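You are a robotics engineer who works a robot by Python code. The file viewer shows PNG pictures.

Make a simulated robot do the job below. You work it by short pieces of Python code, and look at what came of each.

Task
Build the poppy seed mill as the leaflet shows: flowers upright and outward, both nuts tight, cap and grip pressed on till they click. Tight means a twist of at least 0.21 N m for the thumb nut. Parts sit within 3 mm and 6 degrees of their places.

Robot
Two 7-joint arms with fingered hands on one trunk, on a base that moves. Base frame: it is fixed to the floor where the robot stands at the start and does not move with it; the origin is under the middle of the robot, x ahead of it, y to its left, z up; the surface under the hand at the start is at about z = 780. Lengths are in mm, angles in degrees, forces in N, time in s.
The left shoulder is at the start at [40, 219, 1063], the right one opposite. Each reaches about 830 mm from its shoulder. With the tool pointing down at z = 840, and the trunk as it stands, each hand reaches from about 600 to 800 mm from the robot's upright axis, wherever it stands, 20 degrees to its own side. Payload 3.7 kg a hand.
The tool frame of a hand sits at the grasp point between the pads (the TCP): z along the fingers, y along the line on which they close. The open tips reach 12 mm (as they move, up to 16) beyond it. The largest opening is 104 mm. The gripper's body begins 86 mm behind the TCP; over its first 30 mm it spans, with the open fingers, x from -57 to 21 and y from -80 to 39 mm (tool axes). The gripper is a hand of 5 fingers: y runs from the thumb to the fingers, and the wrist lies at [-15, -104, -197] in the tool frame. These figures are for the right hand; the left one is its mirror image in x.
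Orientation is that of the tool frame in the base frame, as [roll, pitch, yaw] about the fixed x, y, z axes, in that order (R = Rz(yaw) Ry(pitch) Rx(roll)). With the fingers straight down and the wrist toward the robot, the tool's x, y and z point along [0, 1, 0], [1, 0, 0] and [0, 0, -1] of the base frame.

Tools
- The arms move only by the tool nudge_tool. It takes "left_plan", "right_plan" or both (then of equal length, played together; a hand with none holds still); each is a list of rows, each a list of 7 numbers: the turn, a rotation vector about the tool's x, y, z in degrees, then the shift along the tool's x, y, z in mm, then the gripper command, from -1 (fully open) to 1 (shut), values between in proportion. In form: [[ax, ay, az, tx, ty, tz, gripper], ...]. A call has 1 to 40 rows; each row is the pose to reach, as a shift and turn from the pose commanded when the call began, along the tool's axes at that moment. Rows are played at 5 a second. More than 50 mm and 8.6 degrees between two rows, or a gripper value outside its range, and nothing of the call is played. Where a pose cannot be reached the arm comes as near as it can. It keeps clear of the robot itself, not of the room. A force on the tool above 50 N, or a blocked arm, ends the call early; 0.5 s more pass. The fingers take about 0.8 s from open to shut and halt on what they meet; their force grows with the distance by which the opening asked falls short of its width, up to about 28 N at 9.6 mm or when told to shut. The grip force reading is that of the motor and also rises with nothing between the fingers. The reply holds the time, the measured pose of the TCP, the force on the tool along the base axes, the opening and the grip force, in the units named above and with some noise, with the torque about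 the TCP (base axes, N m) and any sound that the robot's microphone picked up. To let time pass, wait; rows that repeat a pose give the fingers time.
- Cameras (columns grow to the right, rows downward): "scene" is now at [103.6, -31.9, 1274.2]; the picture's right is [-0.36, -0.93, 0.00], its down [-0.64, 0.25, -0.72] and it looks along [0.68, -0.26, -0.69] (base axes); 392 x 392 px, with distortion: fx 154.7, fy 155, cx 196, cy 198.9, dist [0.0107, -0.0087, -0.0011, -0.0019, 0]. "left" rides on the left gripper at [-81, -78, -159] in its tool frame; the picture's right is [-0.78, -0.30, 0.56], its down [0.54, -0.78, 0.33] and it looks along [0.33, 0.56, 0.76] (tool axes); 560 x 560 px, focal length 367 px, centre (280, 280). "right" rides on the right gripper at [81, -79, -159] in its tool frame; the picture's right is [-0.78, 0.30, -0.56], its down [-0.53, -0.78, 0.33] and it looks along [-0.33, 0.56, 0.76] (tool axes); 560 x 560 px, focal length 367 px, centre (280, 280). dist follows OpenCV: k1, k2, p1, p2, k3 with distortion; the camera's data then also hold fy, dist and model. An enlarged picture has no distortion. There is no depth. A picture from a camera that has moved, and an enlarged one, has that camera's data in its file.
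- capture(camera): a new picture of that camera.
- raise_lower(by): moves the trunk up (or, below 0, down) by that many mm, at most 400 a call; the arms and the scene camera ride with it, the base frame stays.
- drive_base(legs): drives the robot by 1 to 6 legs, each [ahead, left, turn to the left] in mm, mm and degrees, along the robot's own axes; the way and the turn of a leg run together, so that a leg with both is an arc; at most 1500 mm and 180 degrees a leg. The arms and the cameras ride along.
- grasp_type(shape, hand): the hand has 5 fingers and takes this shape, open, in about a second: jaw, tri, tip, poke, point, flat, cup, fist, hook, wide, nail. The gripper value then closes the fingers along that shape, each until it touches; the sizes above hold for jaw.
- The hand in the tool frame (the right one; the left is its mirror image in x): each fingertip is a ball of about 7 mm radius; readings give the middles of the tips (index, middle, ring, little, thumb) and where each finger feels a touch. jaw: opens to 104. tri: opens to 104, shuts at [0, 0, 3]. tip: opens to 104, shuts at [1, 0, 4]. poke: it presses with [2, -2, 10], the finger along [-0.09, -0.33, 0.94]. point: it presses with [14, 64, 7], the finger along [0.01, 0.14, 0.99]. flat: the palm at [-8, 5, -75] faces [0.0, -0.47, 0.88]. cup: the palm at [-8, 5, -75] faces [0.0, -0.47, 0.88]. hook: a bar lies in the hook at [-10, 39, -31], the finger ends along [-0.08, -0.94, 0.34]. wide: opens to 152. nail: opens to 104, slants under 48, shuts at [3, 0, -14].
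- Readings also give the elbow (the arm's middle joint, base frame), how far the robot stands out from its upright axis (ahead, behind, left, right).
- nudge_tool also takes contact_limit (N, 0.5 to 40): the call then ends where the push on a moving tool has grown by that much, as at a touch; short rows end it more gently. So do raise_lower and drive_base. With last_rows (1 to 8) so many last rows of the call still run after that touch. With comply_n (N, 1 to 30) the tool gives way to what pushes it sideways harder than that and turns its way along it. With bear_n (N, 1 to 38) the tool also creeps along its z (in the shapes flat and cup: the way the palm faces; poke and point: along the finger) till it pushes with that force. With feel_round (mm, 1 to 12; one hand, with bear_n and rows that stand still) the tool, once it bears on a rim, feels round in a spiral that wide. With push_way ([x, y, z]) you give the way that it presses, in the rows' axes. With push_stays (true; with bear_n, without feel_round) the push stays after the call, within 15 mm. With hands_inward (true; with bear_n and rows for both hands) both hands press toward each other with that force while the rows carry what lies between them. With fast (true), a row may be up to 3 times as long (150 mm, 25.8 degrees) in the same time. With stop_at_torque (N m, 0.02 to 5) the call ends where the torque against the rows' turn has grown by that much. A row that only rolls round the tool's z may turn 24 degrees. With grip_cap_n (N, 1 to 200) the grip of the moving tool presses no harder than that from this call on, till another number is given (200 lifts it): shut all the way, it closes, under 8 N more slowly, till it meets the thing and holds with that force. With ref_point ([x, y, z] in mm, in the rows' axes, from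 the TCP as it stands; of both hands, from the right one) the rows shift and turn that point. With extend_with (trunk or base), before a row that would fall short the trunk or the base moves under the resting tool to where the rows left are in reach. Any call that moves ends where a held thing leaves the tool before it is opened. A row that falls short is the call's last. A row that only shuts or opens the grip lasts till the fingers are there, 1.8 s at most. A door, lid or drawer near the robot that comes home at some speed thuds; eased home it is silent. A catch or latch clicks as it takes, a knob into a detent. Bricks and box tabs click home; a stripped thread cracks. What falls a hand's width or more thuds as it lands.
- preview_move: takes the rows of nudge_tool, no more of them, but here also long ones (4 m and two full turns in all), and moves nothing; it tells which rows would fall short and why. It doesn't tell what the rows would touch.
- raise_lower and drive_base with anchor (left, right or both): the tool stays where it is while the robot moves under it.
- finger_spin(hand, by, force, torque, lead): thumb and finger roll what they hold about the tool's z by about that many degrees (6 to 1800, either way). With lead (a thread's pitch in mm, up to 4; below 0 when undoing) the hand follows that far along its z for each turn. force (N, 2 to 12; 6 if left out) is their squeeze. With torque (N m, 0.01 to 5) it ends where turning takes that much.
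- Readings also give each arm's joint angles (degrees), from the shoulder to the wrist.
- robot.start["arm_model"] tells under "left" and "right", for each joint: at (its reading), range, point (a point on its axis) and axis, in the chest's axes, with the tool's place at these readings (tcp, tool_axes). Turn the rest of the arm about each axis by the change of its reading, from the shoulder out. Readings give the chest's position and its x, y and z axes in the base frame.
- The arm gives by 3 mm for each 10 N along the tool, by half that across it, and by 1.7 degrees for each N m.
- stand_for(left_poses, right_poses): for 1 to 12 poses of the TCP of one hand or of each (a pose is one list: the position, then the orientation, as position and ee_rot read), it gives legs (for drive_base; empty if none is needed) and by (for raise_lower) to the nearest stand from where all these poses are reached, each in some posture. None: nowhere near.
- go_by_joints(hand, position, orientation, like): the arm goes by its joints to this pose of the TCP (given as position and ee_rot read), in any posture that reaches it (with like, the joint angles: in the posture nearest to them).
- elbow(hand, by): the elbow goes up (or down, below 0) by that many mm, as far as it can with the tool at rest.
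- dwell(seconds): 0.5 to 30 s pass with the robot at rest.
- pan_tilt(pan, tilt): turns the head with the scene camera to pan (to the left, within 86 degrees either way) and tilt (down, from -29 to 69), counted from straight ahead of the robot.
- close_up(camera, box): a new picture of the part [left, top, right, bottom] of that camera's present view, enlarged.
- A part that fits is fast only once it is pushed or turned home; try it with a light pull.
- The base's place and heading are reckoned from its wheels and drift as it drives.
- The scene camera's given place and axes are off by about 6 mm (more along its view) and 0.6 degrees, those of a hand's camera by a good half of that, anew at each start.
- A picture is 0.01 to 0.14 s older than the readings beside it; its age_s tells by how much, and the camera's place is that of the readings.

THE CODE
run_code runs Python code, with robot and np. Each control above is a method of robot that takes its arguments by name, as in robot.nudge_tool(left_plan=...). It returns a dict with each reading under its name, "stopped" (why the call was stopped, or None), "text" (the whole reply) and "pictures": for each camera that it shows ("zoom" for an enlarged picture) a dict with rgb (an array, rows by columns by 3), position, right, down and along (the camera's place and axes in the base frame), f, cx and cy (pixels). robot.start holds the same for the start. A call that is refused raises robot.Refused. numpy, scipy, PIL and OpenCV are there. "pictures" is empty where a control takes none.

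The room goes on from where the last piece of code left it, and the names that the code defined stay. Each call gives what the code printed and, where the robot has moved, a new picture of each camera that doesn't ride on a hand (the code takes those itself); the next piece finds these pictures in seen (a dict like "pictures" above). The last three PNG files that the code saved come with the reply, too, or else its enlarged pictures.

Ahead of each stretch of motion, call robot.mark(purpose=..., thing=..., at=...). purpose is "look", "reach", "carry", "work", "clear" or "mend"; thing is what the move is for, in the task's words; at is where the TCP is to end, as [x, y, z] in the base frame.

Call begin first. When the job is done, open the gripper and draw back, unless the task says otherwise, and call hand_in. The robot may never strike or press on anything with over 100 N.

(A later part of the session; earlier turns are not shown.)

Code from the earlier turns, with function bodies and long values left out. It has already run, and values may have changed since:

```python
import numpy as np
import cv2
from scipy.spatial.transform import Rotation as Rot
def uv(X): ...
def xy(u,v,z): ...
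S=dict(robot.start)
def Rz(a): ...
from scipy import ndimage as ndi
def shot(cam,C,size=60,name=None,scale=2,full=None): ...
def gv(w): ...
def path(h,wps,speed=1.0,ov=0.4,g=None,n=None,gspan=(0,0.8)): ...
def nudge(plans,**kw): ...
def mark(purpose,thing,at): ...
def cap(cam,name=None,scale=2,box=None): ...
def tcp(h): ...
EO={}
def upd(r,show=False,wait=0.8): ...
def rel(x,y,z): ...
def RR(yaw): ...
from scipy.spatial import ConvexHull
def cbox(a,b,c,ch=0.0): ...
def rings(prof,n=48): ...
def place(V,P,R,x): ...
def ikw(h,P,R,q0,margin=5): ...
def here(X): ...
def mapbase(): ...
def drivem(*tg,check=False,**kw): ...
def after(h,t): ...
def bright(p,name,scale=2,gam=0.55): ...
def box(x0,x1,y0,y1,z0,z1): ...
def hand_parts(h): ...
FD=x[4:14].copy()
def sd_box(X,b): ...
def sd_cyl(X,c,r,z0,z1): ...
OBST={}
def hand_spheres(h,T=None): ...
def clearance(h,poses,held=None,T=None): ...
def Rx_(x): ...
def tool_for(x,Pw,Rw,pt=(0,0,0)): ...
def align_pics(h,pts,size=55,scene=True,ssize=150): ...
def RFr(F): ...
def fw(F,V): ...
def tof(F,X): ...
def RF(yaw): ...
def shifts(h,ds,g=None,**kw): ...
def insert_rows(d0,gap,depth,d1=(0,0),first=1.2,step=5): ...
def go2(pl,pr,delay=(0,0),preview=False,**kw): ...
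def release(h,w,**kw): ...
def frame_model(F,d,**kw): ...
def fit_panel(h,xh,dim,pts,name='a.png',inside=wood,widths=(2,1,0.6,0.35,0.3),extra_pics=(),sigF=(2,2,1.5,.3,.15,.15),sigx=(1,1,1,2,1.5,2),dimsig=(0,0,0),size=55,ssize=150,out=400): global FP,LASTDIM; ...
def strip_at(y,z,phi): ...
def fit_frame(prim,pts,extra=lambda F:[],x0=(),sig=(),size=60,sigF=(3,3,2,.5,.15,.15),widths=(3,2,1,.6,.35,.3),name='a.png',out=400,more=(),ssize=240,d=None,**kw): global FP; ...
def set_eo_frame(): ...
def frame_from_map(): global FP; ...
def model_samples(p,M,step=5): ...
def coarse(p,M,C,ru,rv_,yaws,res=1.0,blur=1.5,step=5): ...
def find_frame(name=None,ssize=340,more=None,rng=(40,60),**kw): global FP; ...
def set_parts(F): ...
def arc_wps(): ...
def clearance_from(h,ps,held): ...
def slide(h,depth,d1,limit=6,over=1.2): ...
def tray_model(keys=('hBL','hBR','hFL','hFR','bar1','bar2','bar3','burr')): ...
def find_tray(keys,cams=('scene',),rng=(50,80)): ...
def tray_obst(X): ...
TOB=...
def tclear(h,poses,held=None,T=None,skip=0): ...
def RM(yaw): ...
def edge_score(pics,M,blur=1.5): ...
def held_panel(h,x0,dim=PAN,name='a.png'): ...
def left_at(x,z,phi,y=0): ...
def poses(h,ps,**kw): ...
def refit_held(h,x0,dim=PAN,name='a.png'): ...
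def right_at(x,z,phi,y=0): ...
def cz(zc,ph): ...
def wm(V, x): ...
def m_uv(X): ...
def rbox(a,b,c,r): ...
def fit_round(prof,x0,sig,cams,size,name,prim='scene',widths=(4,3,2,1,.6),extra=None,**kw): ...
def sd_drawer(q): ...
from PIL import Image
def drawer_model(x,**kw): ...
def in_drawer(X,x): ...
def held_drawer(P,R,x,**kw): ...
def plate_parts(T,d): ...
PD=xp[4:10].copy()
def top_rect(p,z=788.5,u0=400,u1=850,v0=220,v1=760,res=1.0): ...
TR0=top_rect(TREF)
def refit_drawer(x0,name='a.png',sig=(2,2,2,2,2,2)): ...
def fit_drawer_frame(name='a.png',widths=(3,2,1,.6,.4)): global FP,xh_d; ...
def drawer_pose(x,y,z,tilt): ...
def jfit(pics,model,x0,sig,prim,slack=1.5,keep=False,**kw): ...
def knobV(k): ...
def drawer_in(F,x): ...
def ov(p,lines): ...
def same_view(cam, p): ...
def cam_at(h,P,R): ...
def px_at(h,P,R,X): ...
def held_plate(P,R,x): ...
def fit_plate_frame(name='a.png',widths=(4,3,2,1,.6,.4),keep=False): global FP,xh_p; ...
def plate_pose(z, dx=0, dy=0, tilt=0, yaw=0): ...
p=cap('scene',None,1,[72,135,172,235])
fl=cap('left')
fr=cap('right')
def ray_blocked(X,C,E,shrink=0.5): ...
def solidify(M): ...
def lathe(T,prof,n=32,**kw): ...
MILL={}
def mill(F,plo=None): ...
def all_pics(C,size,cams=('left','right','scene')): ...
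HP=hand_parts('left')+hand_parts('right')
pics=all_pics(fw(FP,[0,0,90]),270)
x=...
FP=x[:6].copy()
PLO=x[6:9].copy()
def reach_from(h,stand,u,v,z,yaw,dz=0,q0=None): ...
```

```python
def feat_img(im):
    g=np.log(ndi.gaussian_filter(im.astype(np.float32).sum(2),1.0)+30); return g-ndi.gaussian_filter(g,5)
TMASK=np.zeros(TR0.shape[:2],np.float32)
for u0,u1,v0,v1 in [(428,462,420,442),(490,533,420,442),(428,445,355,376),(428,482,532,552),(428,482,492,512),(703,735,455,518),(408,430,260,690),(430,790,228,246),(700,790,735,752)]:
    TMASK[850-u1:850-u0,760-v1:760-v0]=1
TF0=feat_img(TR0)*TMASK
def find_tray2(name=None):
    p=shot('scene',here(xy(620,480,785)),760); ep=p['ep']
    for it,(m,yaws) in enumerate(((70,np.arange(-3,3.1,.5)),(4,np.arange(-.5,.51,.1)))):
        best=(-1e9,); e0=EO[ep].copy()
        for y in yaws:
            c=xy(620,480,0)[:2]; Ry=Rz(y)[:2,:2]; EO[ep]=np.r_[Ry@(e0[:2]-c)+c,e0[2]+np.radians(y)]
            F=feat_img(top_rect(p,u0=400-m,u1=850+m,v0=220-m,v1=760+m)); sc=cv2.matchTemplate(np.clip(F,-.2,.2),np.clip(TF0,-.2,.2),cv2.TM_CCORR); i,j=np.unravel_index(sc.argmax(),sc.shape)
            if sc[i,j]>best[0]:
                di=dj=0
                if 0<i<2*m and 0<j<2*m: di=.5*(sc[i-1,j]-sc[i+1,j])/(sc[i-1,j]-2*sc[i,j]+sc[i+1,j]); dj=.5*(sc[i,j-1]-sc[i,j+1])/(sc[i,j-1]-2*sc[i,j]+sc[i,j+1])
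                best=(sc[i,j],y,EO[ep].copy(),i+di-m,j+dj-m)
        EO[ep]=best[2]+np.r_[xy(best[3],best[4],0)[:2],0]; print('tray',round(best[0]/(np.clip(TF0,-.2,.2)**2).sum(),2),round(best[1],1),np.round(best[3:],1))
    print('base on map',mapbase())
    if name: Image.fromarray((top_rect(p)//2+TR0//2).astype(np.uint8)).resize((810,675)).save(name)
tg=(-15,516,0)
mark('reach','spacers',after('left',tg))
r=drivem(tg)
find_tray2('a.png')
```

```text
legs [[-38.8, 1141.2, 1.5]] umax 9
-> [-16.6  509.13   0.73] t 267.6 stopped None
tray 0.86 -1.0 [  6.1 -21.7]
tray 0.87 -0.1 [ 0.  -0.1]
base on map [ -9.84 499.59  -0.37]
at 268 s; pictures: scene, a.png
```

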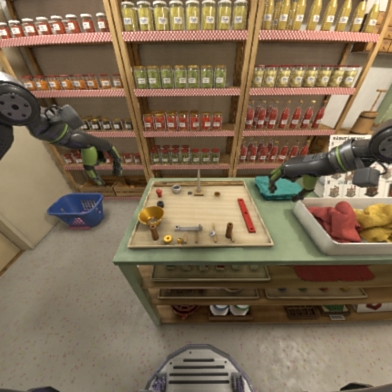

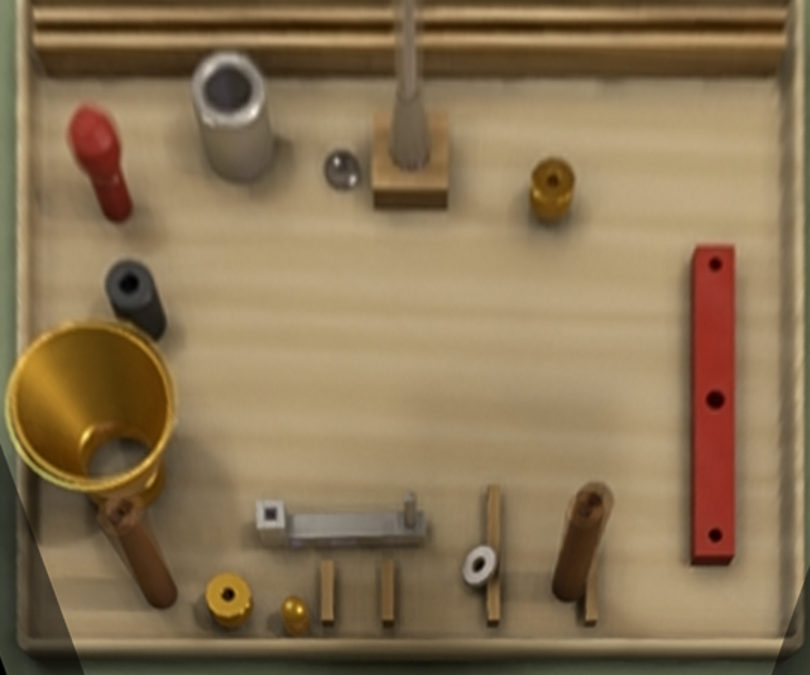

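```python
ZF=783.5
def fit_tray_part(prof,x0,sig,size,name=None,cams=('left','right','scene'),prim='scene',widths=(5,3,2,1,.6),slack=2.0,keep=False,out=380,extra=()):
    """prof(x): list of (r,z) profiles with z from the tray floor; x[:3]=u,v,floor height on the map"""
    C=wm([[0,0,np.mean([z for pr in prof(x0) for _,z in pr])]],np.r_[x0[:3],0])[0]; pics=all_pics(C,size,cams); HP=hand_parts('left')+hand_parts('right')
    return jfit(pics,lambda x:solidify([lathe(lambda V:wm(V,np.r_[x[:3],0]),pr,grp='p') for pr in prof(x)]+list(extra)+HP),np.array(x0,float),np.array(sig,float),prim,slack=slack,keep=keep,name=name,widths=widths,size=out)
sp_prof=lambda x:[[(x[3]-1,0),(x[3],1),(x[3],x[4]-1),(x[3]-1,x[4])],[(x[5],x[4])]]
SP1=fit_tray_part(sp_prof,[463.1,380.8,ZF,11,65,4.9],[3,3,.3,.5,1.5,.4],110,'a.png')
SP2=fit_tray_part(sp_prof,[457,652,ZF,11,65,4.9],[4,4,.3,.5,1.5,.4],110,'b.png')
hop_prof=lambda x:[[(x[3],x[4]),(x[3],x[4]-1.5),(x[5],x[6])],[(x[5],0),(x[5],x[6])]]
HOP=fit_tray_part(hop_prof,[537,680,ZF,52,46,26,10],[5,5,.3,2,4,2,3],160,'c.png',widths=(6,5,3,2,1,.6))
```

```text
fit n=195 med=0.46 x [462.44 381.32 783.5   11.    65.9    4.58] off [array([0.76, 1.26, 0.83])] 
   sd [0.28 0.1  0.3  0.03 0.18 0.04]
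fit n=256 med=0.37 x [457.56 654.5  783.55  11.    65.89   4.58] off [array([-1.31, -0.53,  0.57]), array([0.25, 0.69, 1.78])] 
   sd [0.27 0.13 0.3  0.03 0.21 0.04]
fit n=488 med=0.55 x [536.58 678.71 783.48  47.6   50.53  25.47  12.36] off [array([-0.35,  0.44, -0.13]), array([ 0.64, -1.34,  3.06])] 
   sd [0.3  0.13 0.3  0.06 0.1  0.05 0.07]
at 268 s; pictures: a.png, b.png, c.png
```

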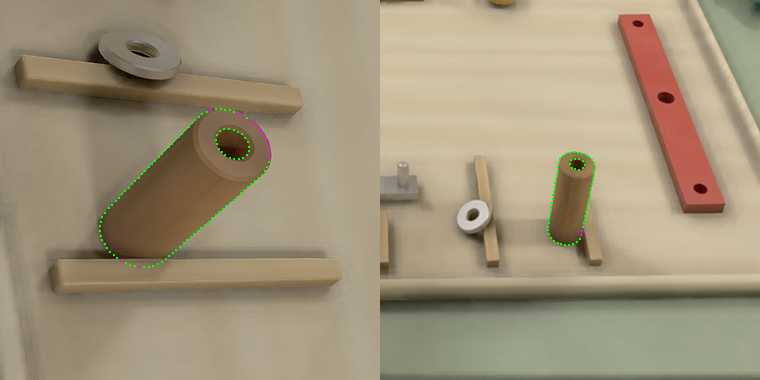

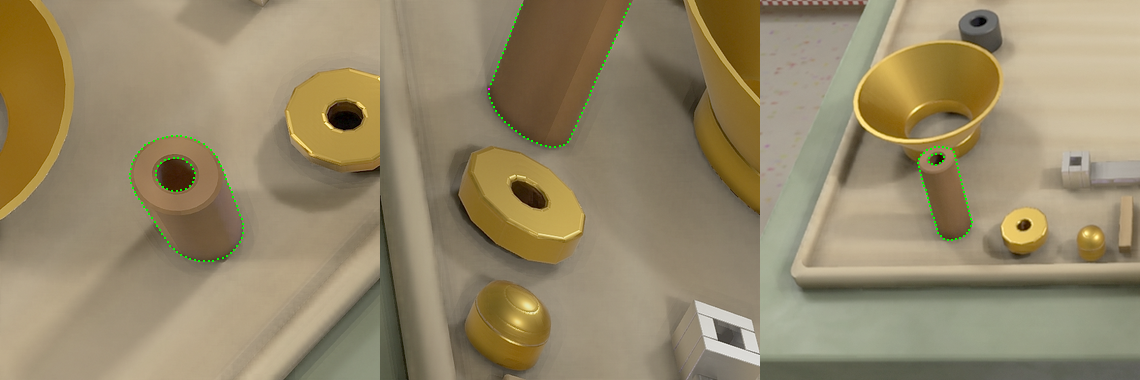

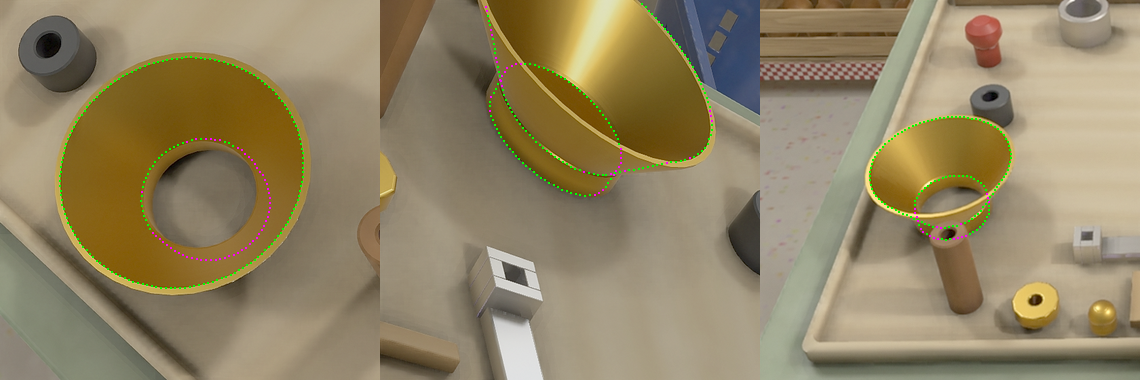

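```python
TOB['hopper']=lambda q:sd_cyl(q,(536.6,678.7),50.5,783.5,834.5); TOB['sp1']=lambda q:sd_cyl(q,SP1[:2],11,783.5,849.4); TOB['sp2']=lambda q:sd_cyl(q,SP2[:2],11,783.5,849.4)
def tri_tips(h,w):
    s=1 if h=='right' else -1; return [[s*8.8,w/2+7,3.8],[-s*8.8,w/2+7,4],[-s*25,-7,-55.5],[-s*36,-8.3,-62],[0,-w/2-7.3,3.1]]
Rl=RM(-40); Rr=RM(25)
Pl=wm([[0,0,58]],np.r_[SP2[:3],0])[0]; Pr=wm([[0,0,58]],np.r_[SP1[:3],0])[0]
pl=path('left',[(Pl+[0,0,70],Rl),(Pl+[0,0,30],Rl,0.6,0.55)],g=gv(38)); pr=path('right',[(Pr+[0,0,70],Rr),(Pr+[0,0,30],Rr,0.6,0.55)],g=gv(38))
tclear('left',pl+[(Pl,Rl)],T=tri_tips('left',38)); tclear('right',pr+[(Pr,Rr)],T=tri_tips('right',38))
go2(pl,pr,preview=True)
mark('reach','spacers',Pl)
r=go2(pl,pr)
SP2l=fit_tray_part(sp_prof,SP2,[3,3,2,0,0,0],110,'a.png',prim='left',widths=(4,3,2,1,.6))
SP1r=fit_tray_part(sp_prof,SP1,[3,3,2,0,0,0],110,'b.png',prim='right',widths=(4,3,2,1,.6))
```

```text
clearance {('hand', 'sp2'): (7.3, 9), ('hand', 'hopper'): (5.8, 9)}
clearance {('hand', 'sp1'): (7.3, 9)}
8 every row is in reach
left t=270.2 uvz=[409.44 690.34 870.91] yaw=-36.1 zaxis=[  0.2   0.1 -57.3] F=[-0.92 -0.68 -0.2 ] M=[-0.019, -0.007, -0.02] w=39.4 gf=0.2 stop=None
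right t=270.2 uvz=[430.61 421.33 873.9 ] yaw=29.2 zaxis=[  0.1  -0.1 -57.3] F=[-1.17 -0.02 -0.3 ] M=[-0.009, -0.004, -0.01] w=39.2 gf=0.1 stop=None
  | left joints allow a turn about the tool's z of: [180.0, -150.0]
  | right joints allow a turn about the tool's z of: [160.0, -200.0]
fit n=183 med=0.48 x [457.7  653.28 782.82  11.    65.89   4.58] off [array([0.27, 1.48, 0.07])] 
   sd [0.13 0.03 0.25 0.   0.   0.  ]
fit n=258 med=0.44 x [462.09 382.68 786.25  11.    65.9    4.58] off [array([ 0.66, -2.27, -3.91]), array([-0.79, -1.09, -1.39])] 
   sd [0.12 0.05 0.22 0.   0.   0.  ]
at 270 s; pictures: scene, a.png, b.png
```

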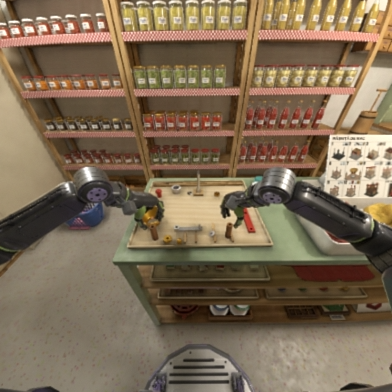

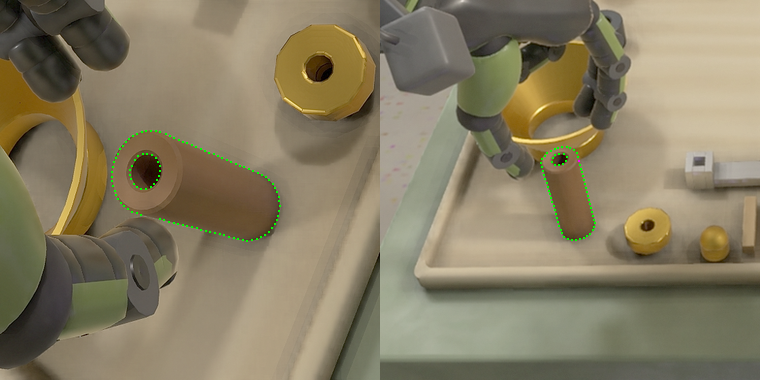

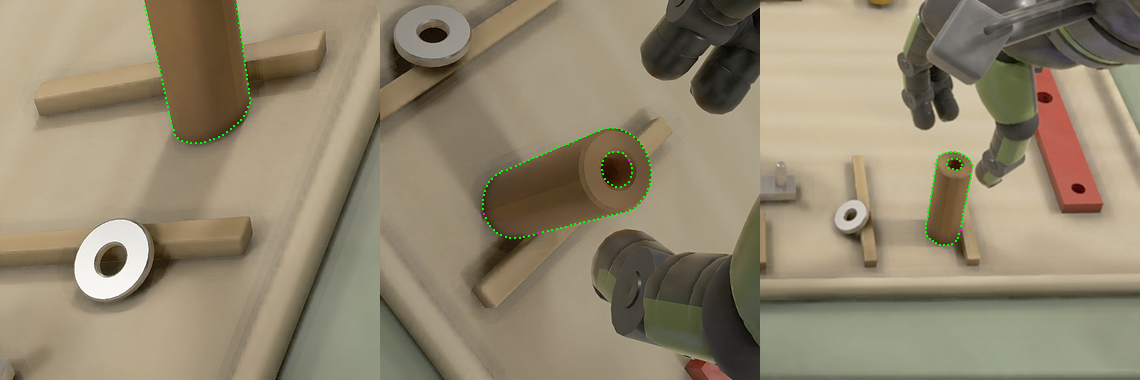

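```python
Pl=wm([[0,0,58]],np.r_[SP2l[:3],0])[0]-Rl@[0,-0.5,0]; Pr=wm([[0,0,58]],np.r_[SP1r[:3],0])[0]-Rr@[0,1.5,0]
r=go2(path('left',[(Pl,Rl,0.45)]),path('right',[(Pr,Rr,0.45)]),contact_limit=3)
SP2l=fit_tray_part(sp_prof,SP2l,[3,3,2,0,0,0],110,'a.png',prim='left',widths=(3,2,1,.6))
SP1r=fit_tray_part(sp_prof,SP1r,[3,3,2,0,0,0],110,'b.png',prim='right',widths=(3,2,1,.6))
def in_hand(h,x4):
    P,R=tcp(h); O=wm([[0,0,0]],x4)[0]; A=(wm(np.eye(3),x4)-O).T
    return np.r_[R.T@(O-P),np.degrees(Rot.from_matrix(R.T@A).as_rotvec())]
print(in_hand('left',np.r_[SP2l[:3],0]),in_hand('right',np.r_[SP1r[:3],0])); print(S['left_fingertips'],S['right_fingertips'])
```

```text
left t=271.8 uvz=[405.99 691.29 842.87] yaw=-36.1 zaxis=[  0.1   0.1 -57.3] F=[-0.42 -0.59 -0.6 ] M=[0.011, -0.028, 0.02] w=39.4 gf=0.0 stop=None
right t=271.8 uvz=[427.83 420.19 843.1 ] yaw=28.6 zaxis=[ -0.3   0.3 -57.3] F=[ 0.4  -0.49  0.9 ] M=[0.02, -0.024, -0.01] w=39.2 gf=0.1 stop=None
  | left joints allow a turn about the tool's z of: [180.0, -150.0]
  | right joints allow a turn about the tool's z of: [130.0, -200.0]
fit n=191 med=0.51 x [455.13 653.35 785.1   11.    65.89   4.58] off [array([ 1.92,  1.04, -1.01])] 
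   sd [0.13 0.02 0.18 0.   0.   0.  ]
fit n=170 med=0.35 x [462.77 380.92 784.86  11.    65.9    4.58] off [array([-0.34,  0.28, -1.55])] 
   sd [0.12 0.05 0.21 0.   0.   0.  ]
[  0.07  -1.04  57.77 163.05  76.23   0.15] [ -1.48   3.19  58.22  96.86 151.25   0.18]
[[-9.3, 25.8, 4.9], [9.0, 26.9, 4.0], [24.6, -7.5, -54.5], [36.4, -8.3, -62.0], [-0.6, -27.4, 3.3]] [[9.0, 26.1, 3.9], [-8.8, 26.4, 4.6], [-24.8, -7.0, -55.3], [-35.2, -8.4, -61.0], [-0.6, -27.0, 3.2]]
at 272 s; pictures: scene, a.png, b.png
```

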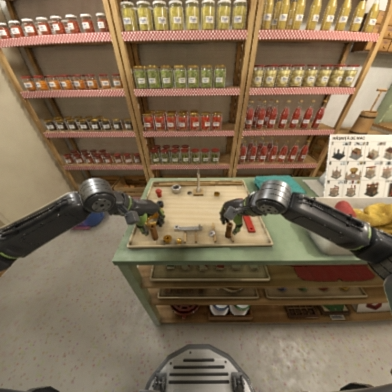

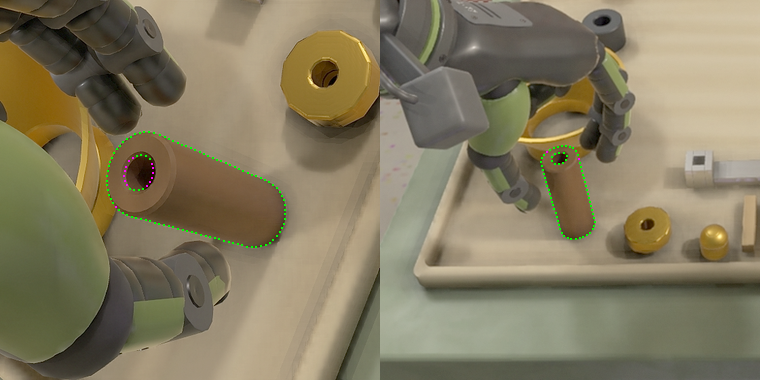

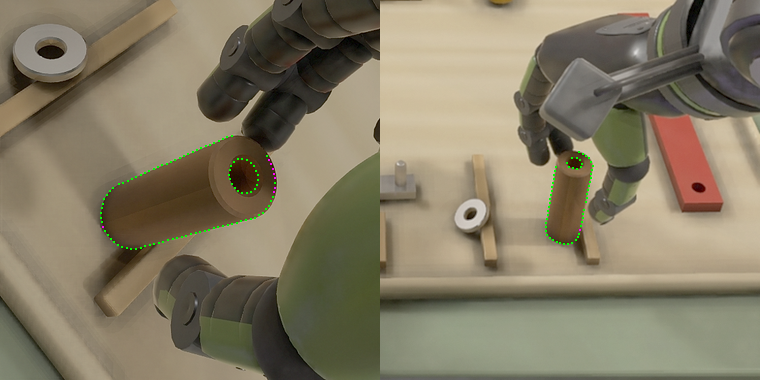

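```python
r=nudge({'left':[[0,0,0,0,-0.3,0,gv(30)],[0,0,0,0,-0.3,0,1]],'right':[[0,0,0,-1.4,1.6,0,gv(30)],[0,0,0,-1.4,1.6,0,1]]},grip_cap_n=12)
print(S['left_fingertips'],S['right_fingertips'])
SPP=[[(10,0),(11,1),(11,64.9),(10,65.9)],[(4.58,65.9)]]
XH={'left':in_hand('left',np.r_[SP2l[:3],0]),'right':in_hand('right',np.r_[SP1r[:3],0])}
def held_lathe(h,x,profs,PR=None,**kw):
    P,R=PR or tcp(h); return [lathe(lambda V:place(V,P,R,x),pr,grp=h,**kw) for pr in profs]
def fit_held(h,profs,size=110,name=None,sig=(2,2,2,3,3,3),widths=(4,3,2,1,.6,.4),cams=('left','right','scene'),keep=False,out=380,slack=2):
    P,R=tcp(h); C=place(np.array([[0,0,np.mean([z for pr in profs for _,z in pr])]]),P,R,XH[h])[0]; HP=hand_parts('left')+hand_parts('right'); x0=XH[h].copy(); R0=Rx_(x0); zc=np.array([0,0,np.mean([z for pr in profs for _,z in pr])])
    def full(y): # y: shift of the middle, tilt about the part's x and y
        Rn=R0@Rot.from_rotvec(np.radians([y[3],y[4],0])).as_matrix(); return np.r_[x0[:3]+R0@zc+y[:3]-Rn@zc,np.degrees(Rot.from_matrix(Rn).as_rotvec())]
    y=jfit(all_pics(C,size,cams),lambda y:solidify(held_lathe(h,full(y),profs,(P,R))+HP),np.zeros(5),np.array(sig[:5],float),h,slack=slack,keep=keep,name=name,widths=widths,size=out)
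    XH[h]=full(y); print(h,'in hand',np.round(XH[h][:3],2),'axis in tool (deg)',np.round(57.3*Rx_(XH[h])[:2,2],2),'in room',np.round(57.3*uv(R@Rx_(XH[h])[:,2])[:2],2))
fit_held('left',SPP,name='a.png'); fit_held('right',SPP,name='b.png')
```

```text
left t=273.5 uvz=[406.08 691.55 842.82] yaw=-36.1 zaxis=[  0.1   0.1 -57.3] F=[ 0.46 -0.36 -0.6 ] M=[-0.015, -0.017, -0.03] w=16.0 gf=9.1 stop=None
right t=273.5 uvz=[430.85 419.48 842.88] yaw=28.6 zaxis=[ -0.1   0.4 -57.3] F=[ 0.26  0.42 -0.1 ] M=[-0.024, 0.034, -0.05] w=13.6 gf=4.9 stop=None
  | left_touch: [[-6.8, 10.1, 3.6], [5.0, 7.7, 3.4], -, -, [-0.7, -9.8, 3.0]]
  | left joints allow a turn about the tool's z of: [180.0, -150.0]
  | right joints allow a turn about the tool's z of: [130.0, -200.0]
[[-8.2, 15.4, 4.7], [7.9, 11.9, 3.7], [24.6, -7.1, -56.7], [36.3, -7.6, -62.8], [0.2, -16.8, 1.3]] [[9.6, 12.5, 3.6], [-8.2, 6.8, 3.8], [-24.8, -7.0, -55.3], [-35.9, -8.8, -61.4], [0.2, -19.9, 2.8]]
fit n=114 med=0.13 x [-1.91  0.25  0.62  1.79  0.41] off [array([ 1.86,  1.25, -0.73])] 
   sd [0.16 0.16 0.37 0.05 0.11]
left in hand [-1.35 -1.75 58.33] axis in tool (deg) [-1.    1.51] in room [ 0.53 -1.76]
fit n=100 med=0.22 x [ 2.04 -2.26  0.05 -0.65 -2.76] off [array([-0.59, -0.03, -1.05])] 
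   sd [0.16 0.15 0.37 0.06 0.09]
right in hand [ 1.44 -0.02 58.02] axis in tool (deg) [ 2.12 -2.16] in room [-2.8   0.47]
at 273 s; pictures: scene, a.png, b.png
```

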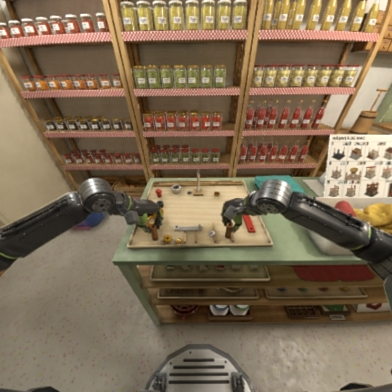

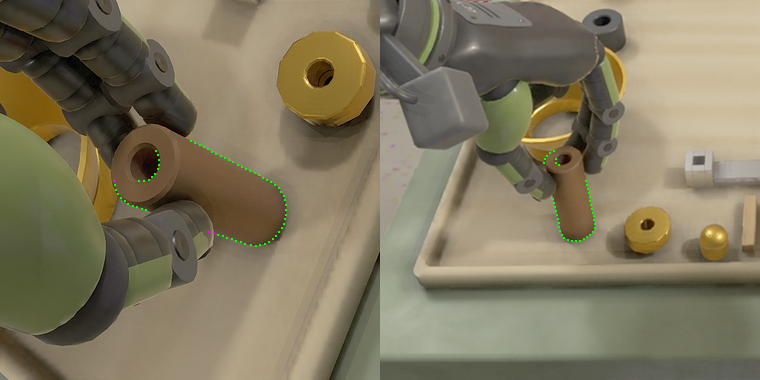

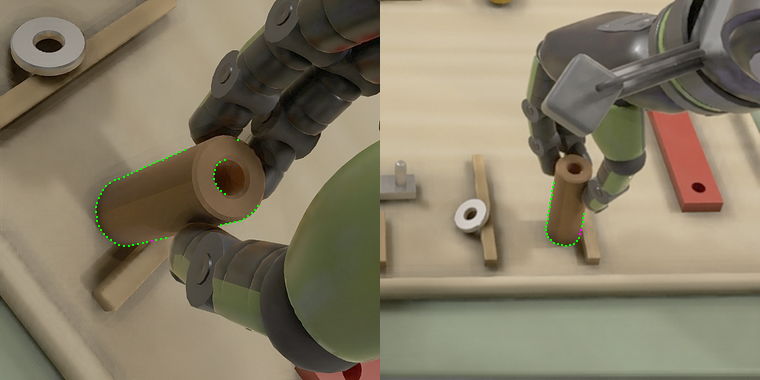

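```python
r=upd(robot.dwell(seconds=0.5)); print(r.get('left_touch'),r.get('right_touch'),S['left_gripper_force'],S['right_gripper_force'],S['left_fingertips'],S['right_fingertips'])
if r.get('right_touch') and sum(t is not None for t in r['right_touch'])==3:
    Pl,Rl=tcp('left'); Pr,Rr=tcp('right')
    Pcl=rel(490,240,1075); Pcr=rel(480,-240,1075)
    pl=path('left',[(Pl+[0,0,90],Rl,0.7),(Pcl,RR(-30),0.8,0.55)]); pr=path('right',[(Pr+[0,0,90],Rr,0.7),(Pcr,RR(30),0.8,0.55)])
    mark('carry','spacers',Pcl)
    r=go2(pl,pr)
    fit_held('left',SPP,name='a.png'); fit_held('right',SPP,name='b.png')
```

```text
[[-6.3, 9.8, 3.1], [5.9, 6.3, 4.6], None, None, [-0.6, -9.6, 3.8]] [[7.7, 9.0, 3.8], [-3.8, 1.6, 2.9], None, None, [1.2, -10.5, 2.3]] 9.9 8.3 [[-7.8, 14.6, 3.7], [8.9, 11.2, 3.9], [24.8, -6.9, -62.6], [35.4, -7.0, -67.2], [0.2, -15.5, 3.1]] [[8.6, 14.6, 3.7], [-9.7, 4.8, 1.6], [-24.4, -7.4, -59.3], [-36.3, -8.6, -65.0], [0.1, -15.4, 2.1]]
left t=276.6 uvz=[ 427.7   777.22 1074.46] yaw=-27.1 zaxis=[ -0.2  -0.2 -57.3] F=[-0.14  0.37 -0.2 ] M=[-0.039, 0.017, 0.01] w=13.8 gf=11.9 stop=None
right t=276.6 uvz=[ 445.26  297.37 1075.44] yaw=33.2 zaxis=[  0.1  -0.  -57.3] F=[ 0.05 -0.41 -1.2 ] M=[0.015, 0.017, 0.03] w=8.2 gf=11.9 stop=None
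  | left_touch: [[-6.6, 10.0, 3.7], [5.7, 7.5, 4.0], -, -, [-0.6, -9.3, 2.4]]
  | right_touch: [[8.1, 9.6, 3.8], [-3.6, 0.8, 2.4], -, -, [1.9, -10.8, 2.6]]
  | left joints allow a turn about the tool's z of: [80.0, -140.0]
  | right joints allow a turn about the tool's z of: [150.0, -90.0]
fit n=131 med=0.42 x [-0.75  0.32 -0.33 -0.13  0.73] off [array([0.15, 1.39, 0.79])] 
   sd [0.17 0.17 0.4  0.05 0.12]
left in hand [-2.49 -1.75 58.  ] axis in tool (deg) [-0.43  1.99] in room [ 1.8  -1.11]
fit n=123 med=0.15 x [ 1.06  1.93  0.86 -3.21  2.97] off [array([-0.02, -1.55,  0.63])] 
   sd [0.17 0.18 0.41 0.06 0.12]
right in hand [ 1.35 -0.88 58.82] axis in tool (deg) [3.78 1.88] in room [-0.57  4.2 ]
at 277 s; pictures: scene, a.png, b.png
```

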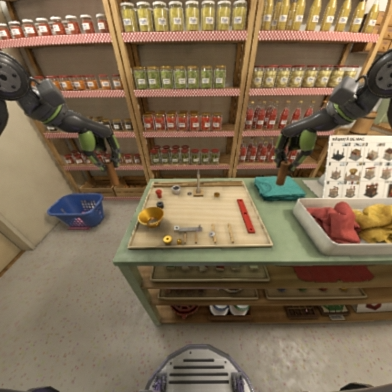

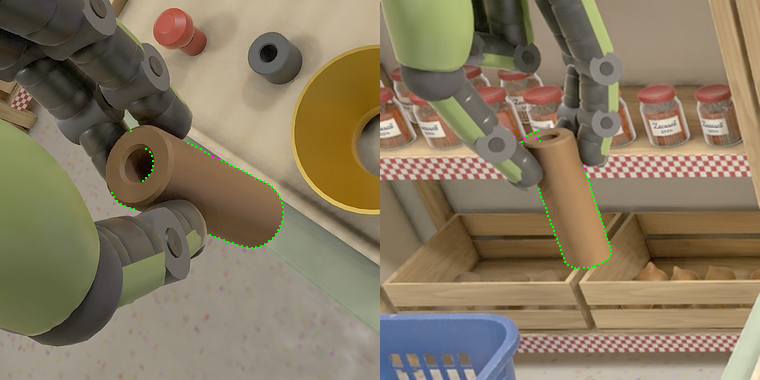

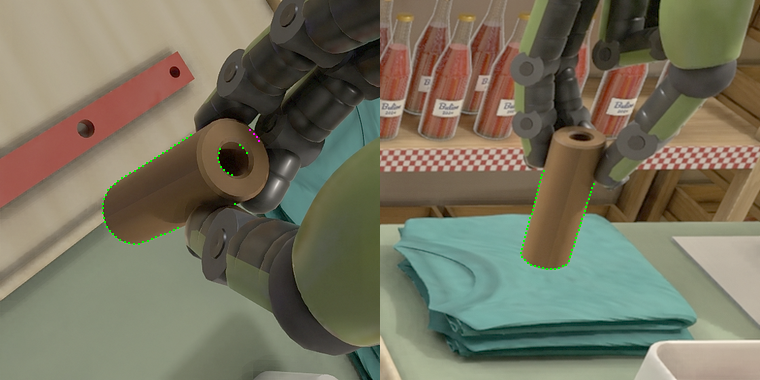

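```python
x_before={h:XH[h].copy() for h in XH}
r=upd(robot.dwell(seconds=1.5)); print(r.get('left_touch'),r.get('right_touch'),S['left_gripper_force'],S['right_gripper_force'],S['left_fingertips'],S['right_fingertips'])
fit_held('left',SPP,name='a.png',keep=True); fit_held('right',SPP,name='b.png',keep=True)
print({h:np.round(XH[h]-x_before[h],2) for h in XH})
```

```text
[[-6.7, 9.6, 4.5], [6.0, 6.9, 4.0], None, None, [-0.8, -9.7, 3.2]] [[7.3, 10.1, 3.5], [-3.2, 0.4, 3.7], None, None, [2.1, -8.4, 2.8]] 11.7 12.3 [[-7.1, 14.1, 4.2], [8.9, 11.2, 3.9], [25.1, -4.4, -64.1], [37.0, -6.2, -69.5], [0.2, -15.2, 3.4]] [[8.6, 14.6, 3.7], [-9.4, 3.4, 3.4], [-24.9, -3.8, -65.9], [-36.8, -6.0, -70.7], [-0.4, -14.4, 1.9]]
fit n=130 med=0.47 x [ 0.44  0.16  0.39 -1.04 -1.15] off [array([-0.86,  0.76,  1.6 ])] 
   sd [0.17 0.17 0.4  0.05 0.12]
left in hand [-2.09 -0.52 58.41] axis in tool (deg) [-0.37  0.44] in room [ 0.45 -0.36]
fit n=121 med=0.10 x [-0.    0.39  0.24  0.59  0.41] off [array([ 0.22, -1.66,  0.78])] 
   sd [0.17 0.19 0.43 0.06 0.13]
right in hand [ 1.83 -0.58 59.09] axis in tool (deg) [3.07 2.01] in room [-0.07  3.71]
{'left': array([ 0.4 ,  1.23,  0.41, -1.29, -0.61,  0.94]), 'right': array([ 0.49,  0.3 ,  0.26,  0.35,  0.59, -0.41])}
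at 278 s; pictures: scene, a.png, b.png
```

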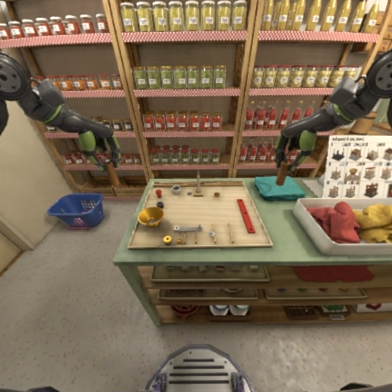

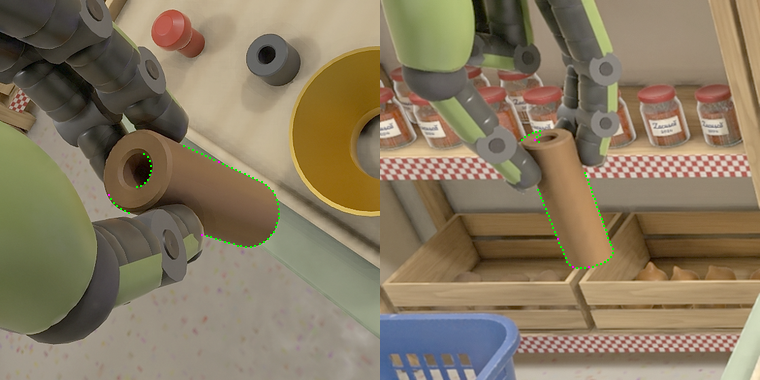

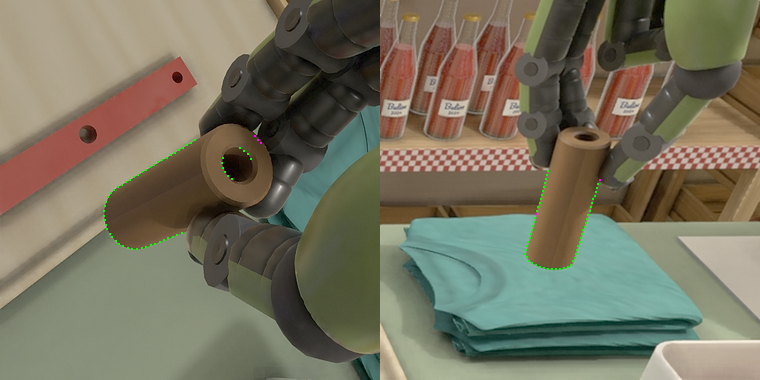

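```python
TOB.pop('sp1'); TOB.pop('sp2')
def find_mill(name=None,rng=(45,60)):
    global FP
    frame_from_map(); p=shot('scene',fw(FP,[0,0,90]),380); HP=hand_parts('left')+hand_parts('right')
    for ru,rv_,ys,res in ((rng[0],rng[1],np.arange(-3,3.1,1),2.0),(4,3,np.arange(-1,1.1,.25),0.5)):
        b=coarse(p,solidify(mill(FP)),xy(*FP[:3]),ru,rv_,ys,res,blur=2 if res>1 else 1); FP=FP+[b[1],b[2],0,b[3],0,0]; print('coarse',np.round(b,2))
    FP=jfit(all_pics(fw(FP,[0,0,100]),300),lambda x:solidify(mill(x[:6])+HP),FP,(2,2,0.5,.5,.1,.1),'scene',slack=3,name=name,widths=(5,4,3,2,1.2,.8),size=460); set_eo_frame()
tg=(35,-550,8)
drivem((25,-400,0),tg,check=True); drivem(tg,check=True)
mark('carry','spacers',after('right',tg))
r=drivem(tg)
find_mill('a.png')
```

```text
legs [[37.7, -899.1, 0.4], [-0.5, -150.5, 8.0]] umax 35
legs [[-25.1, -1050.8, 8.4]] umax 35
legs [[-25.1, -1050.8, 8.4]] umax 35
-> [  44.29 -540.08    8.93] t 284.1 stopped None
  | left_touch: [[-7.2, 8.9, 4.7], [6.0, 6.8, 4.2], -, -, [-0.3, -10.6, 2.9]]
  | right_touch: [[7.1, 9.7, 4.2], [-2.7, 1.2, 3.5], -, -, [1.5, -10.3, 2.9]]
coarse [  0.81  -1.   -14.     0.  ]
coarse [ 0.9 -0.5 -1.  -0.5]
fit n=597 med=0.35 x [ 714.93 -610.4   794.34    3.44    0.1     0.12] off [array([1.99, 0.56, 0.42])] 
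   sd [0.28 0.07 0.2  0.03 0.03 0.03]
base on map [  45.42 -530.53    9.41]
at 284 s; pictures: scene, a.png
```

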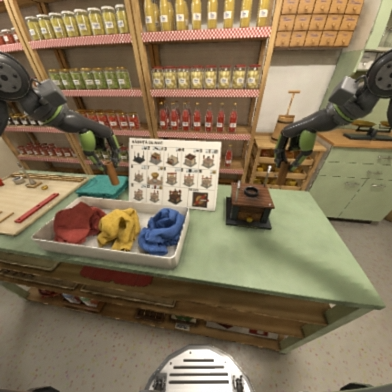

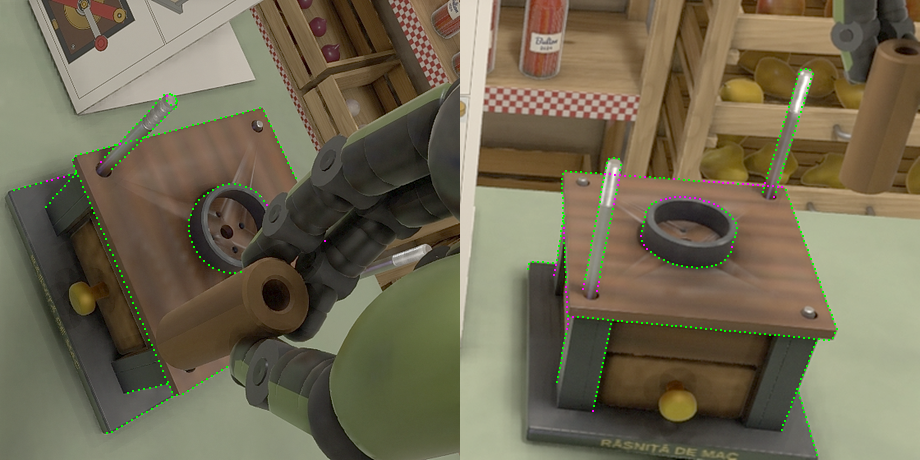

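```python
OBST['plate']=lambda X: sd_box(X,box(-76.5,76.5,-76.5,76.5,84,93.4)); OBST['ring']=lambda X: sd_cyl(X,(0,0),28.1,93,110)
def upright_tool(h,pos,yaw,pt=(0,0,0),tilt=(0,0)):
    """TCP pose with the held part's axis along the frame's z, its point pt at pos (frame axes), the tool's y at about yaw"""
    R=RF(yaw); ax=R@Rx_(XH[h])[:,2]; want=RFr(FP)@Rot.from_rotvec(np.radians([tilt[0],tilt[1],0])).as_matrix()[:,2]; c=np.cross(ax,want); R=Rot.from_rotvec(c/max(1e-9,np.linalg.norm(c))*np.arcsin(np.linalg.norm(c))).as_matrix()@R
    return fw(FP,pos)-R@(XH[h][:3]+Rx_(XH[h])@np.array(pt,float)),R
def align(h,profs,pt,size=100,name='a.png',widths=(4,3,2,1,.6,.4),keep=False,sig=(1.5,1.5,1.5,2,2),wide=260,cams=('left','right','scene'),out=380,more=None,zc=None):
    global FP
    P,R=tcp(h); HP=hand_parts('left')+hand_parts('right'); x0=XH[h].copy(); R0=Rx_(x0); zc=np.array([0,0,np.mean([z for pr in profs for _,z in pr]) if zc is None else zc])
    def full(y):
        Rn=R0@Rot.from_rotvec(np.radians([y[3],y[4],0])).as_matrix(); return np.r_[x0[:3]+R0@zc+y[:3]-Rn@zc,np.degrees(Rot.from_matrix(Rn).as_rotvec())]
    pics=all_pics(fw(FP,pt),size,cams)+(all_pics(fw(FP,[pt[0]/2,pt[1]/2,120]),wide,cams) if wide else [])
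    x=jfit(pics,lambda x:solidify(mill(x[:6])+held_lathe(h,full(x[6:]),profs,(P,R),w=1.5)+(more(x[:6]) if more else [])+HP),np.r_[FP[:4],0,0,np.zeros(5)],np.r_[3,3,2,.5,.15,.15,sig],h,slack=3,keep=keep,name=name,widths=widths,size=out)
    FP=x[:6].copy(); XH[h]=full(x[6:]); b=tof(FP,place(np.array([[0,0,0],[0,0,57.3]]),P,R,XH[h])); print(h,'foot',np.round(b[0],2),'lean deg',np.round((b[1]-b[0])[:2],2)); return b[0]
fit_held('right',SPP,name='b.png')
BR=np.array([63.2,-63.2,0]); FL=np.array([-63.2,63.2,0])
Ph,Rh=upright_tool('right',BR+[0,0,194],12)
Pls=fw(FP,[-140,185,275]); Rls=RF(-40)
print(px_at('left',Pls,Rls,fw(FP,[BR+[0,0,190],FL+[0,0,187]])))
pr=path('right',[(Ph+[0,0,22],Rh,0.8),(Ph,Rh,0.5,0.5)]); pl=path('left',[(Pls,Rls,0.8)])
go2(pl,pr,preview=True)
clearance('left',pl,held=place(rings([(11,0),(11,30),(11,66)],12),np.zeros(3),np.eye(3),XH['left']))
clearance('right',pr,held=place(rings([(11,0),(11,30),(11,66)],12),np.zeros(3),np.eye(3),XH['right']))
def hands_gap(pl,pr):
    hl,hr=hand_spheres('left'),hand_spheres('right'); best=1e9
    for i in range(max(len(pl),len(pr))):
        a,b=pl[min(i,len(pl)-1)],pr[min(i,len(pr)-1)]; A=hl[:,:3]@a[1].T+a[0]; B=hr[:,:3]@b[1].T+b[0]
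        best=min(best,(np.linalg.norm(A[:,None]-B[None],axis=2)-hl[:,3][:,None]-hr[:,3][None]).min())
    return round(best,1)
print('gap',hands_gap(pl,pr))
```

```text
fit n=118 med=0.45 x [ 0.13 -0.45 -0.53  0.25 -1.19] off [array([-1.29, -0.53, -0.61])] 
   sd [0.18 0.19 0.44 0.06 0.12]
right in hand [ 1.78 -0.21 58.57] axis in tool (deg) [3.34 0.82] in room [-1.75  3.09]
[[278.  90. 413.]
 [326. 204. 322.]]
12 every row is in reach
clearance {}
clearance {('part', 'rodBR'): (9.9, 10)}
gap 160.9
at 284 s; pictures: scene, b.png
```

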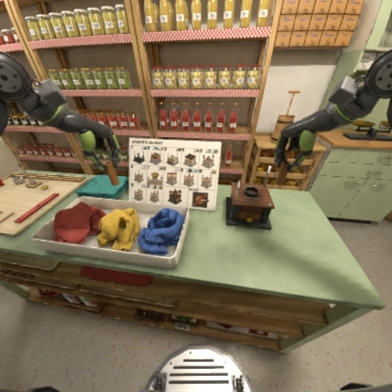

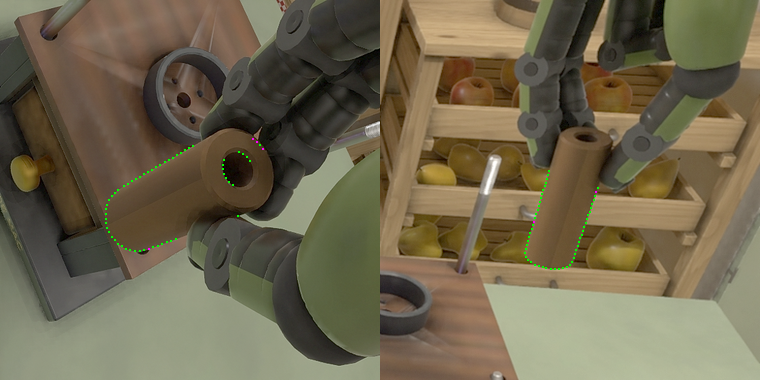

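```python
mark('carry','spacer',Ph)
r=go2(pl,pr)
b=align('right',SPP,BR+[0,0,200],size=110)
```

```text
left t=287.7 uvz=[ 563.67 -434.29 1069.75] yaw=-36.6 zaxis=[  0.2  -0.1 -57.3] F=[-0.12  0.6  -0.5 ] M=[0.009, 0.004, 0.01] w=13.1 gf=12.3 stop=None
right t=287.7 uvz=[ 780.16 -675.07 1046.27] yaw=15.4 zaxis=[ -0.1   3.5 -57.2] F=[-0.55  0.86 -0.1 ] M=[0.045, 0.05, -0.04] w=7.8 gf=12.2 stop=None
  | left_touch: [[-7.2, 9.0, 4.4], [6.4, 6.7, 3.6], -, -, [-0.9, -9.6, 3.0]]
  | right_touch: [[6.8, 10.4, 3.7], [-3.6, 1.6, 2.0], -, -, [1.8, -10.0, 2.5]]
  | left joints allow a turn about the tool's z of: [80.0, -120.0]
  | right joints allow a turn about the tool's z of: [70.0, -40.0]
fit n=1548 med=0.48 x [ 714.77 -610.88  793.51    3.4     0.12    0.03   -0.1     0.23    0.28   -0.      0.04] off [array([-1.08, -1.23, -0.07]), array([0.15, 0.36, 0.42])] 
   sd [0.05 0.03 0.13 0.01 0.02 0.02 0.06 0.06 0.14 0.03 0.05]
right foot [ 61.13 -62.49 194.29] lean deg [0.06 0.07]
at 288 s; pictures: scene, a.png
```

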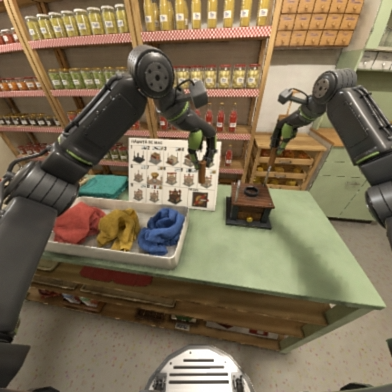

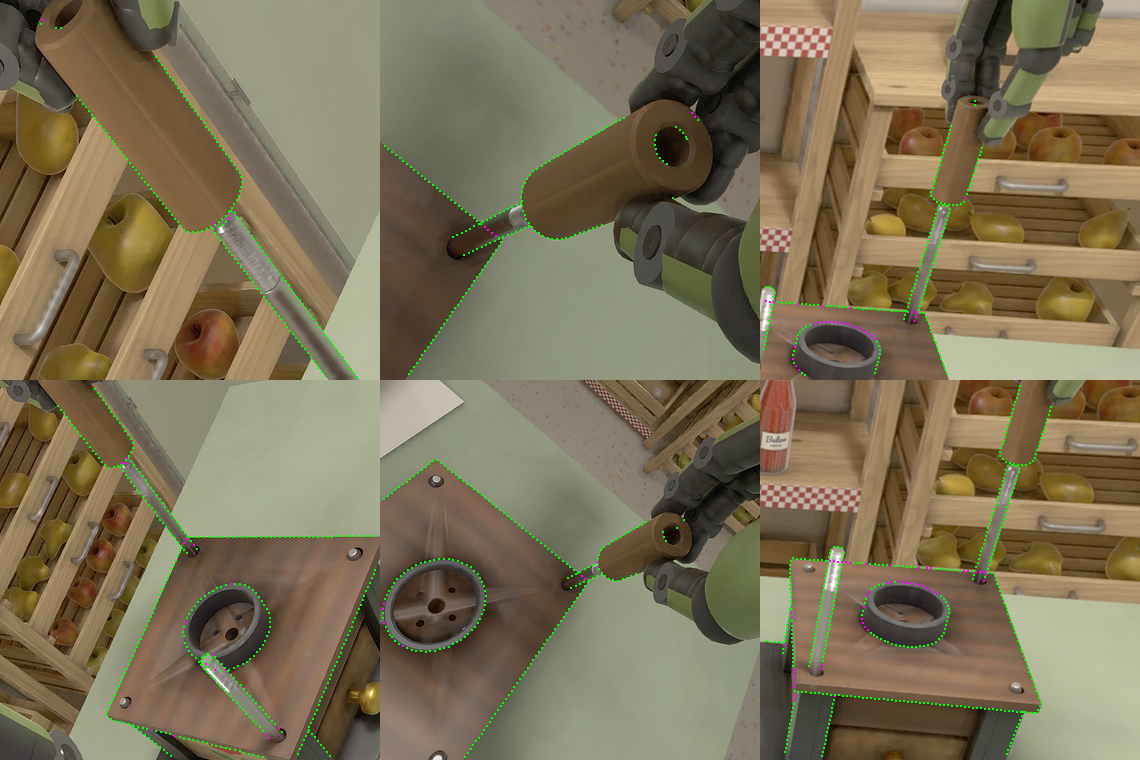

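```python
def rel_move(h,b,tgs,**kw):
    """b: where the part's point is now (frame axes); tgs: places to pass"""
    return shifts(h,[np.array(t,float)-b for t in tgs],**kw)
mark('carry','spacer',upright_tool('right',BR+[0,0,93.3],12)[0])
r=rel_move('right',b,[BR+[-.7,.2,192.5],BR+[0,0,190.5],BR+[0,0,189],BR+[0,0,187.5],BR+[0,0,186],BR+[0,0,184],BR+[0,0,181]],contact_limit=2)
b=align('right',SPP,BR+[0,0,195],size=110,keep=True,widths=(3,2,1,.6,.4))
```

```text
right t=289.5 uvz=[ 783.4  -676.55 1033.79] yaw=15.3 zaxis=[ -0.1   3.4 -57.2] F=[ 0.26 -0.11 -0.3 ] M=[-0.007, 0.019, 0.01] w=7.8 gf=11.6 stop=None
  | left_touch: [[-6.4, 8.8, 5.2], [5.4, 6.8, 4.6], -, -, [-1.0, -9.7, 2.8]]
  | right_touch: [[7.9, 10.1, 4.3], [-4.0, 0.9, 3.1], -, -, [2.2, -10.4, 3.4]]
  | right joints allow a turn about the tool's z of: [70.0, -40.0]
fit n=1493 med=0.49 x [ 714.91 -610.24  794.48    3.43    0.06    0.02    0.24   -0.09   -0.07    0.55    0.45] off [array([-0.91, -0.26, -0.68]), array([-0.09, -0.35, -0.42])] 
   sd [0.05 0.03 0.13 0.01 0.02 0.02 0.06 0.06 0.14 0.03 0.05]
right foot [ 63.74 -64.4  180.85] lean deg [ 0.36 -0.52]
at 290 s; pictures: scene, a.png
```

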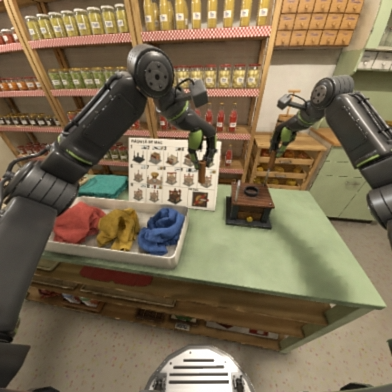

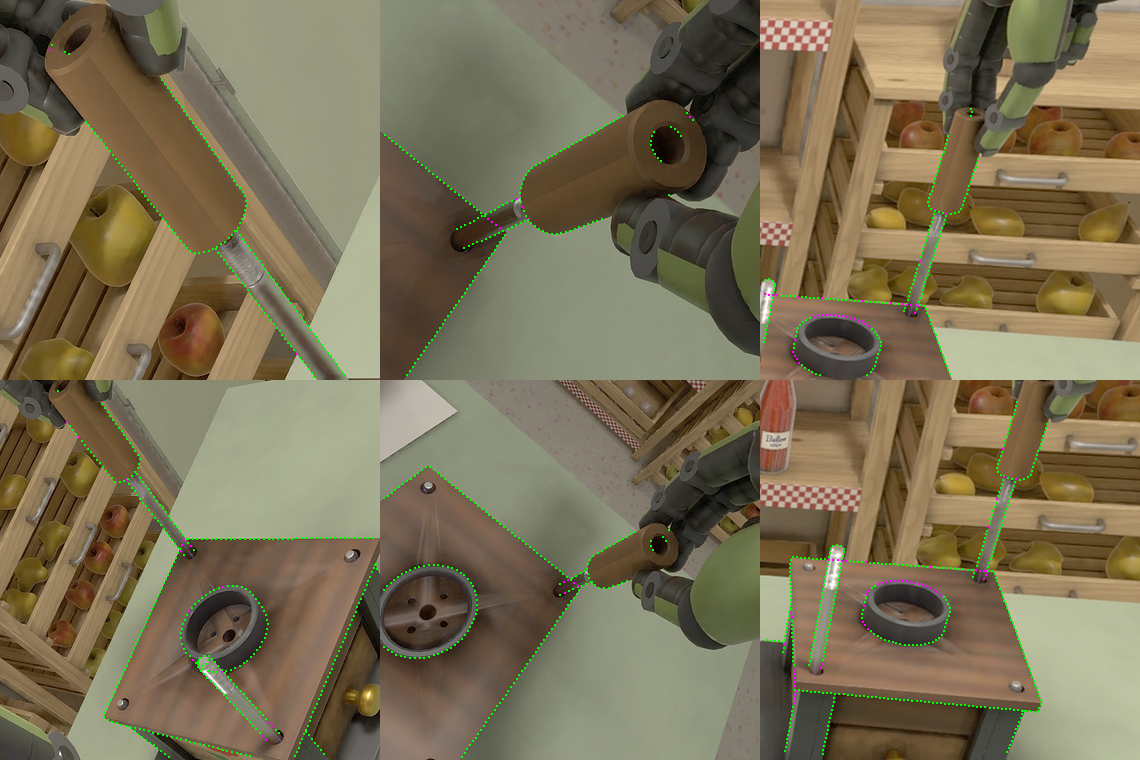

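```python
def slide2(h,depth,d1,limit=5,over=1.0,early=15):
    P0_=tcp(h)[0]; zs=list(np.arange(3,depth-4,4.8))+[depth-3,depth-1.2,depth+over/2,depth+over]
    r=shifts(h,[[d1[0]*min(1,z/early),d1[1]*min(1,z/early),-z] for z in zs],contact_limit=limit); print('went',(tcp(h)[0]-P0_)@RFr(FP)); return r
r=slide2('right',b[2]-93.3,(-0.8,1.5))
b=align('right',SPP,BR+[0,0,130],size=110,keep=True,widths=(4,3,2,1,.6,.4))
```

```text
right t=294.1 uvz=[ 782.93 -672.91  945.99] yaw=15.3 zaxis=[ -0.    3.3 -57.2] F=[ 0.07 -2.12  1.8 ] M=[-0.014, 0.037, 0.0] w=7.9 gf=12.0 stop=None
  | left_touch: [[-6.4, 9.2, 3.6], [5.6, 7.4, 4.0], -, -, [-0.8, -10.3, 2.9]]
  | right_touch: [[7.0, 9.1, 3.9], [-3.6, 1.4, 5.0], -, -, [1.1, -10.1, 3.1]]
  | right joints allow a turn about the tool's z of: [90.0, -50.0]
went [ -0.22   3.56 -87.81]
fit n=1333 med=0.47 x [ 715.03 -609.42  795.35    3.47   -0.04    0.09   -1.06    0.31   -0.81    0.03    0.9 ] off [array([-1.1 , -1.15, -1.62]), array([ 0.35, -1.17, -1.62])] 
   sd [0.07 0.04 0.13 0.01 0.02 0.02 0.06 0.06 0.13 0.04 0.06]
right foot [ 63.34 -62.7   92.88] lean deg [ 1.05 -0.73]
at 294 s; pictures: scene, a.png
```

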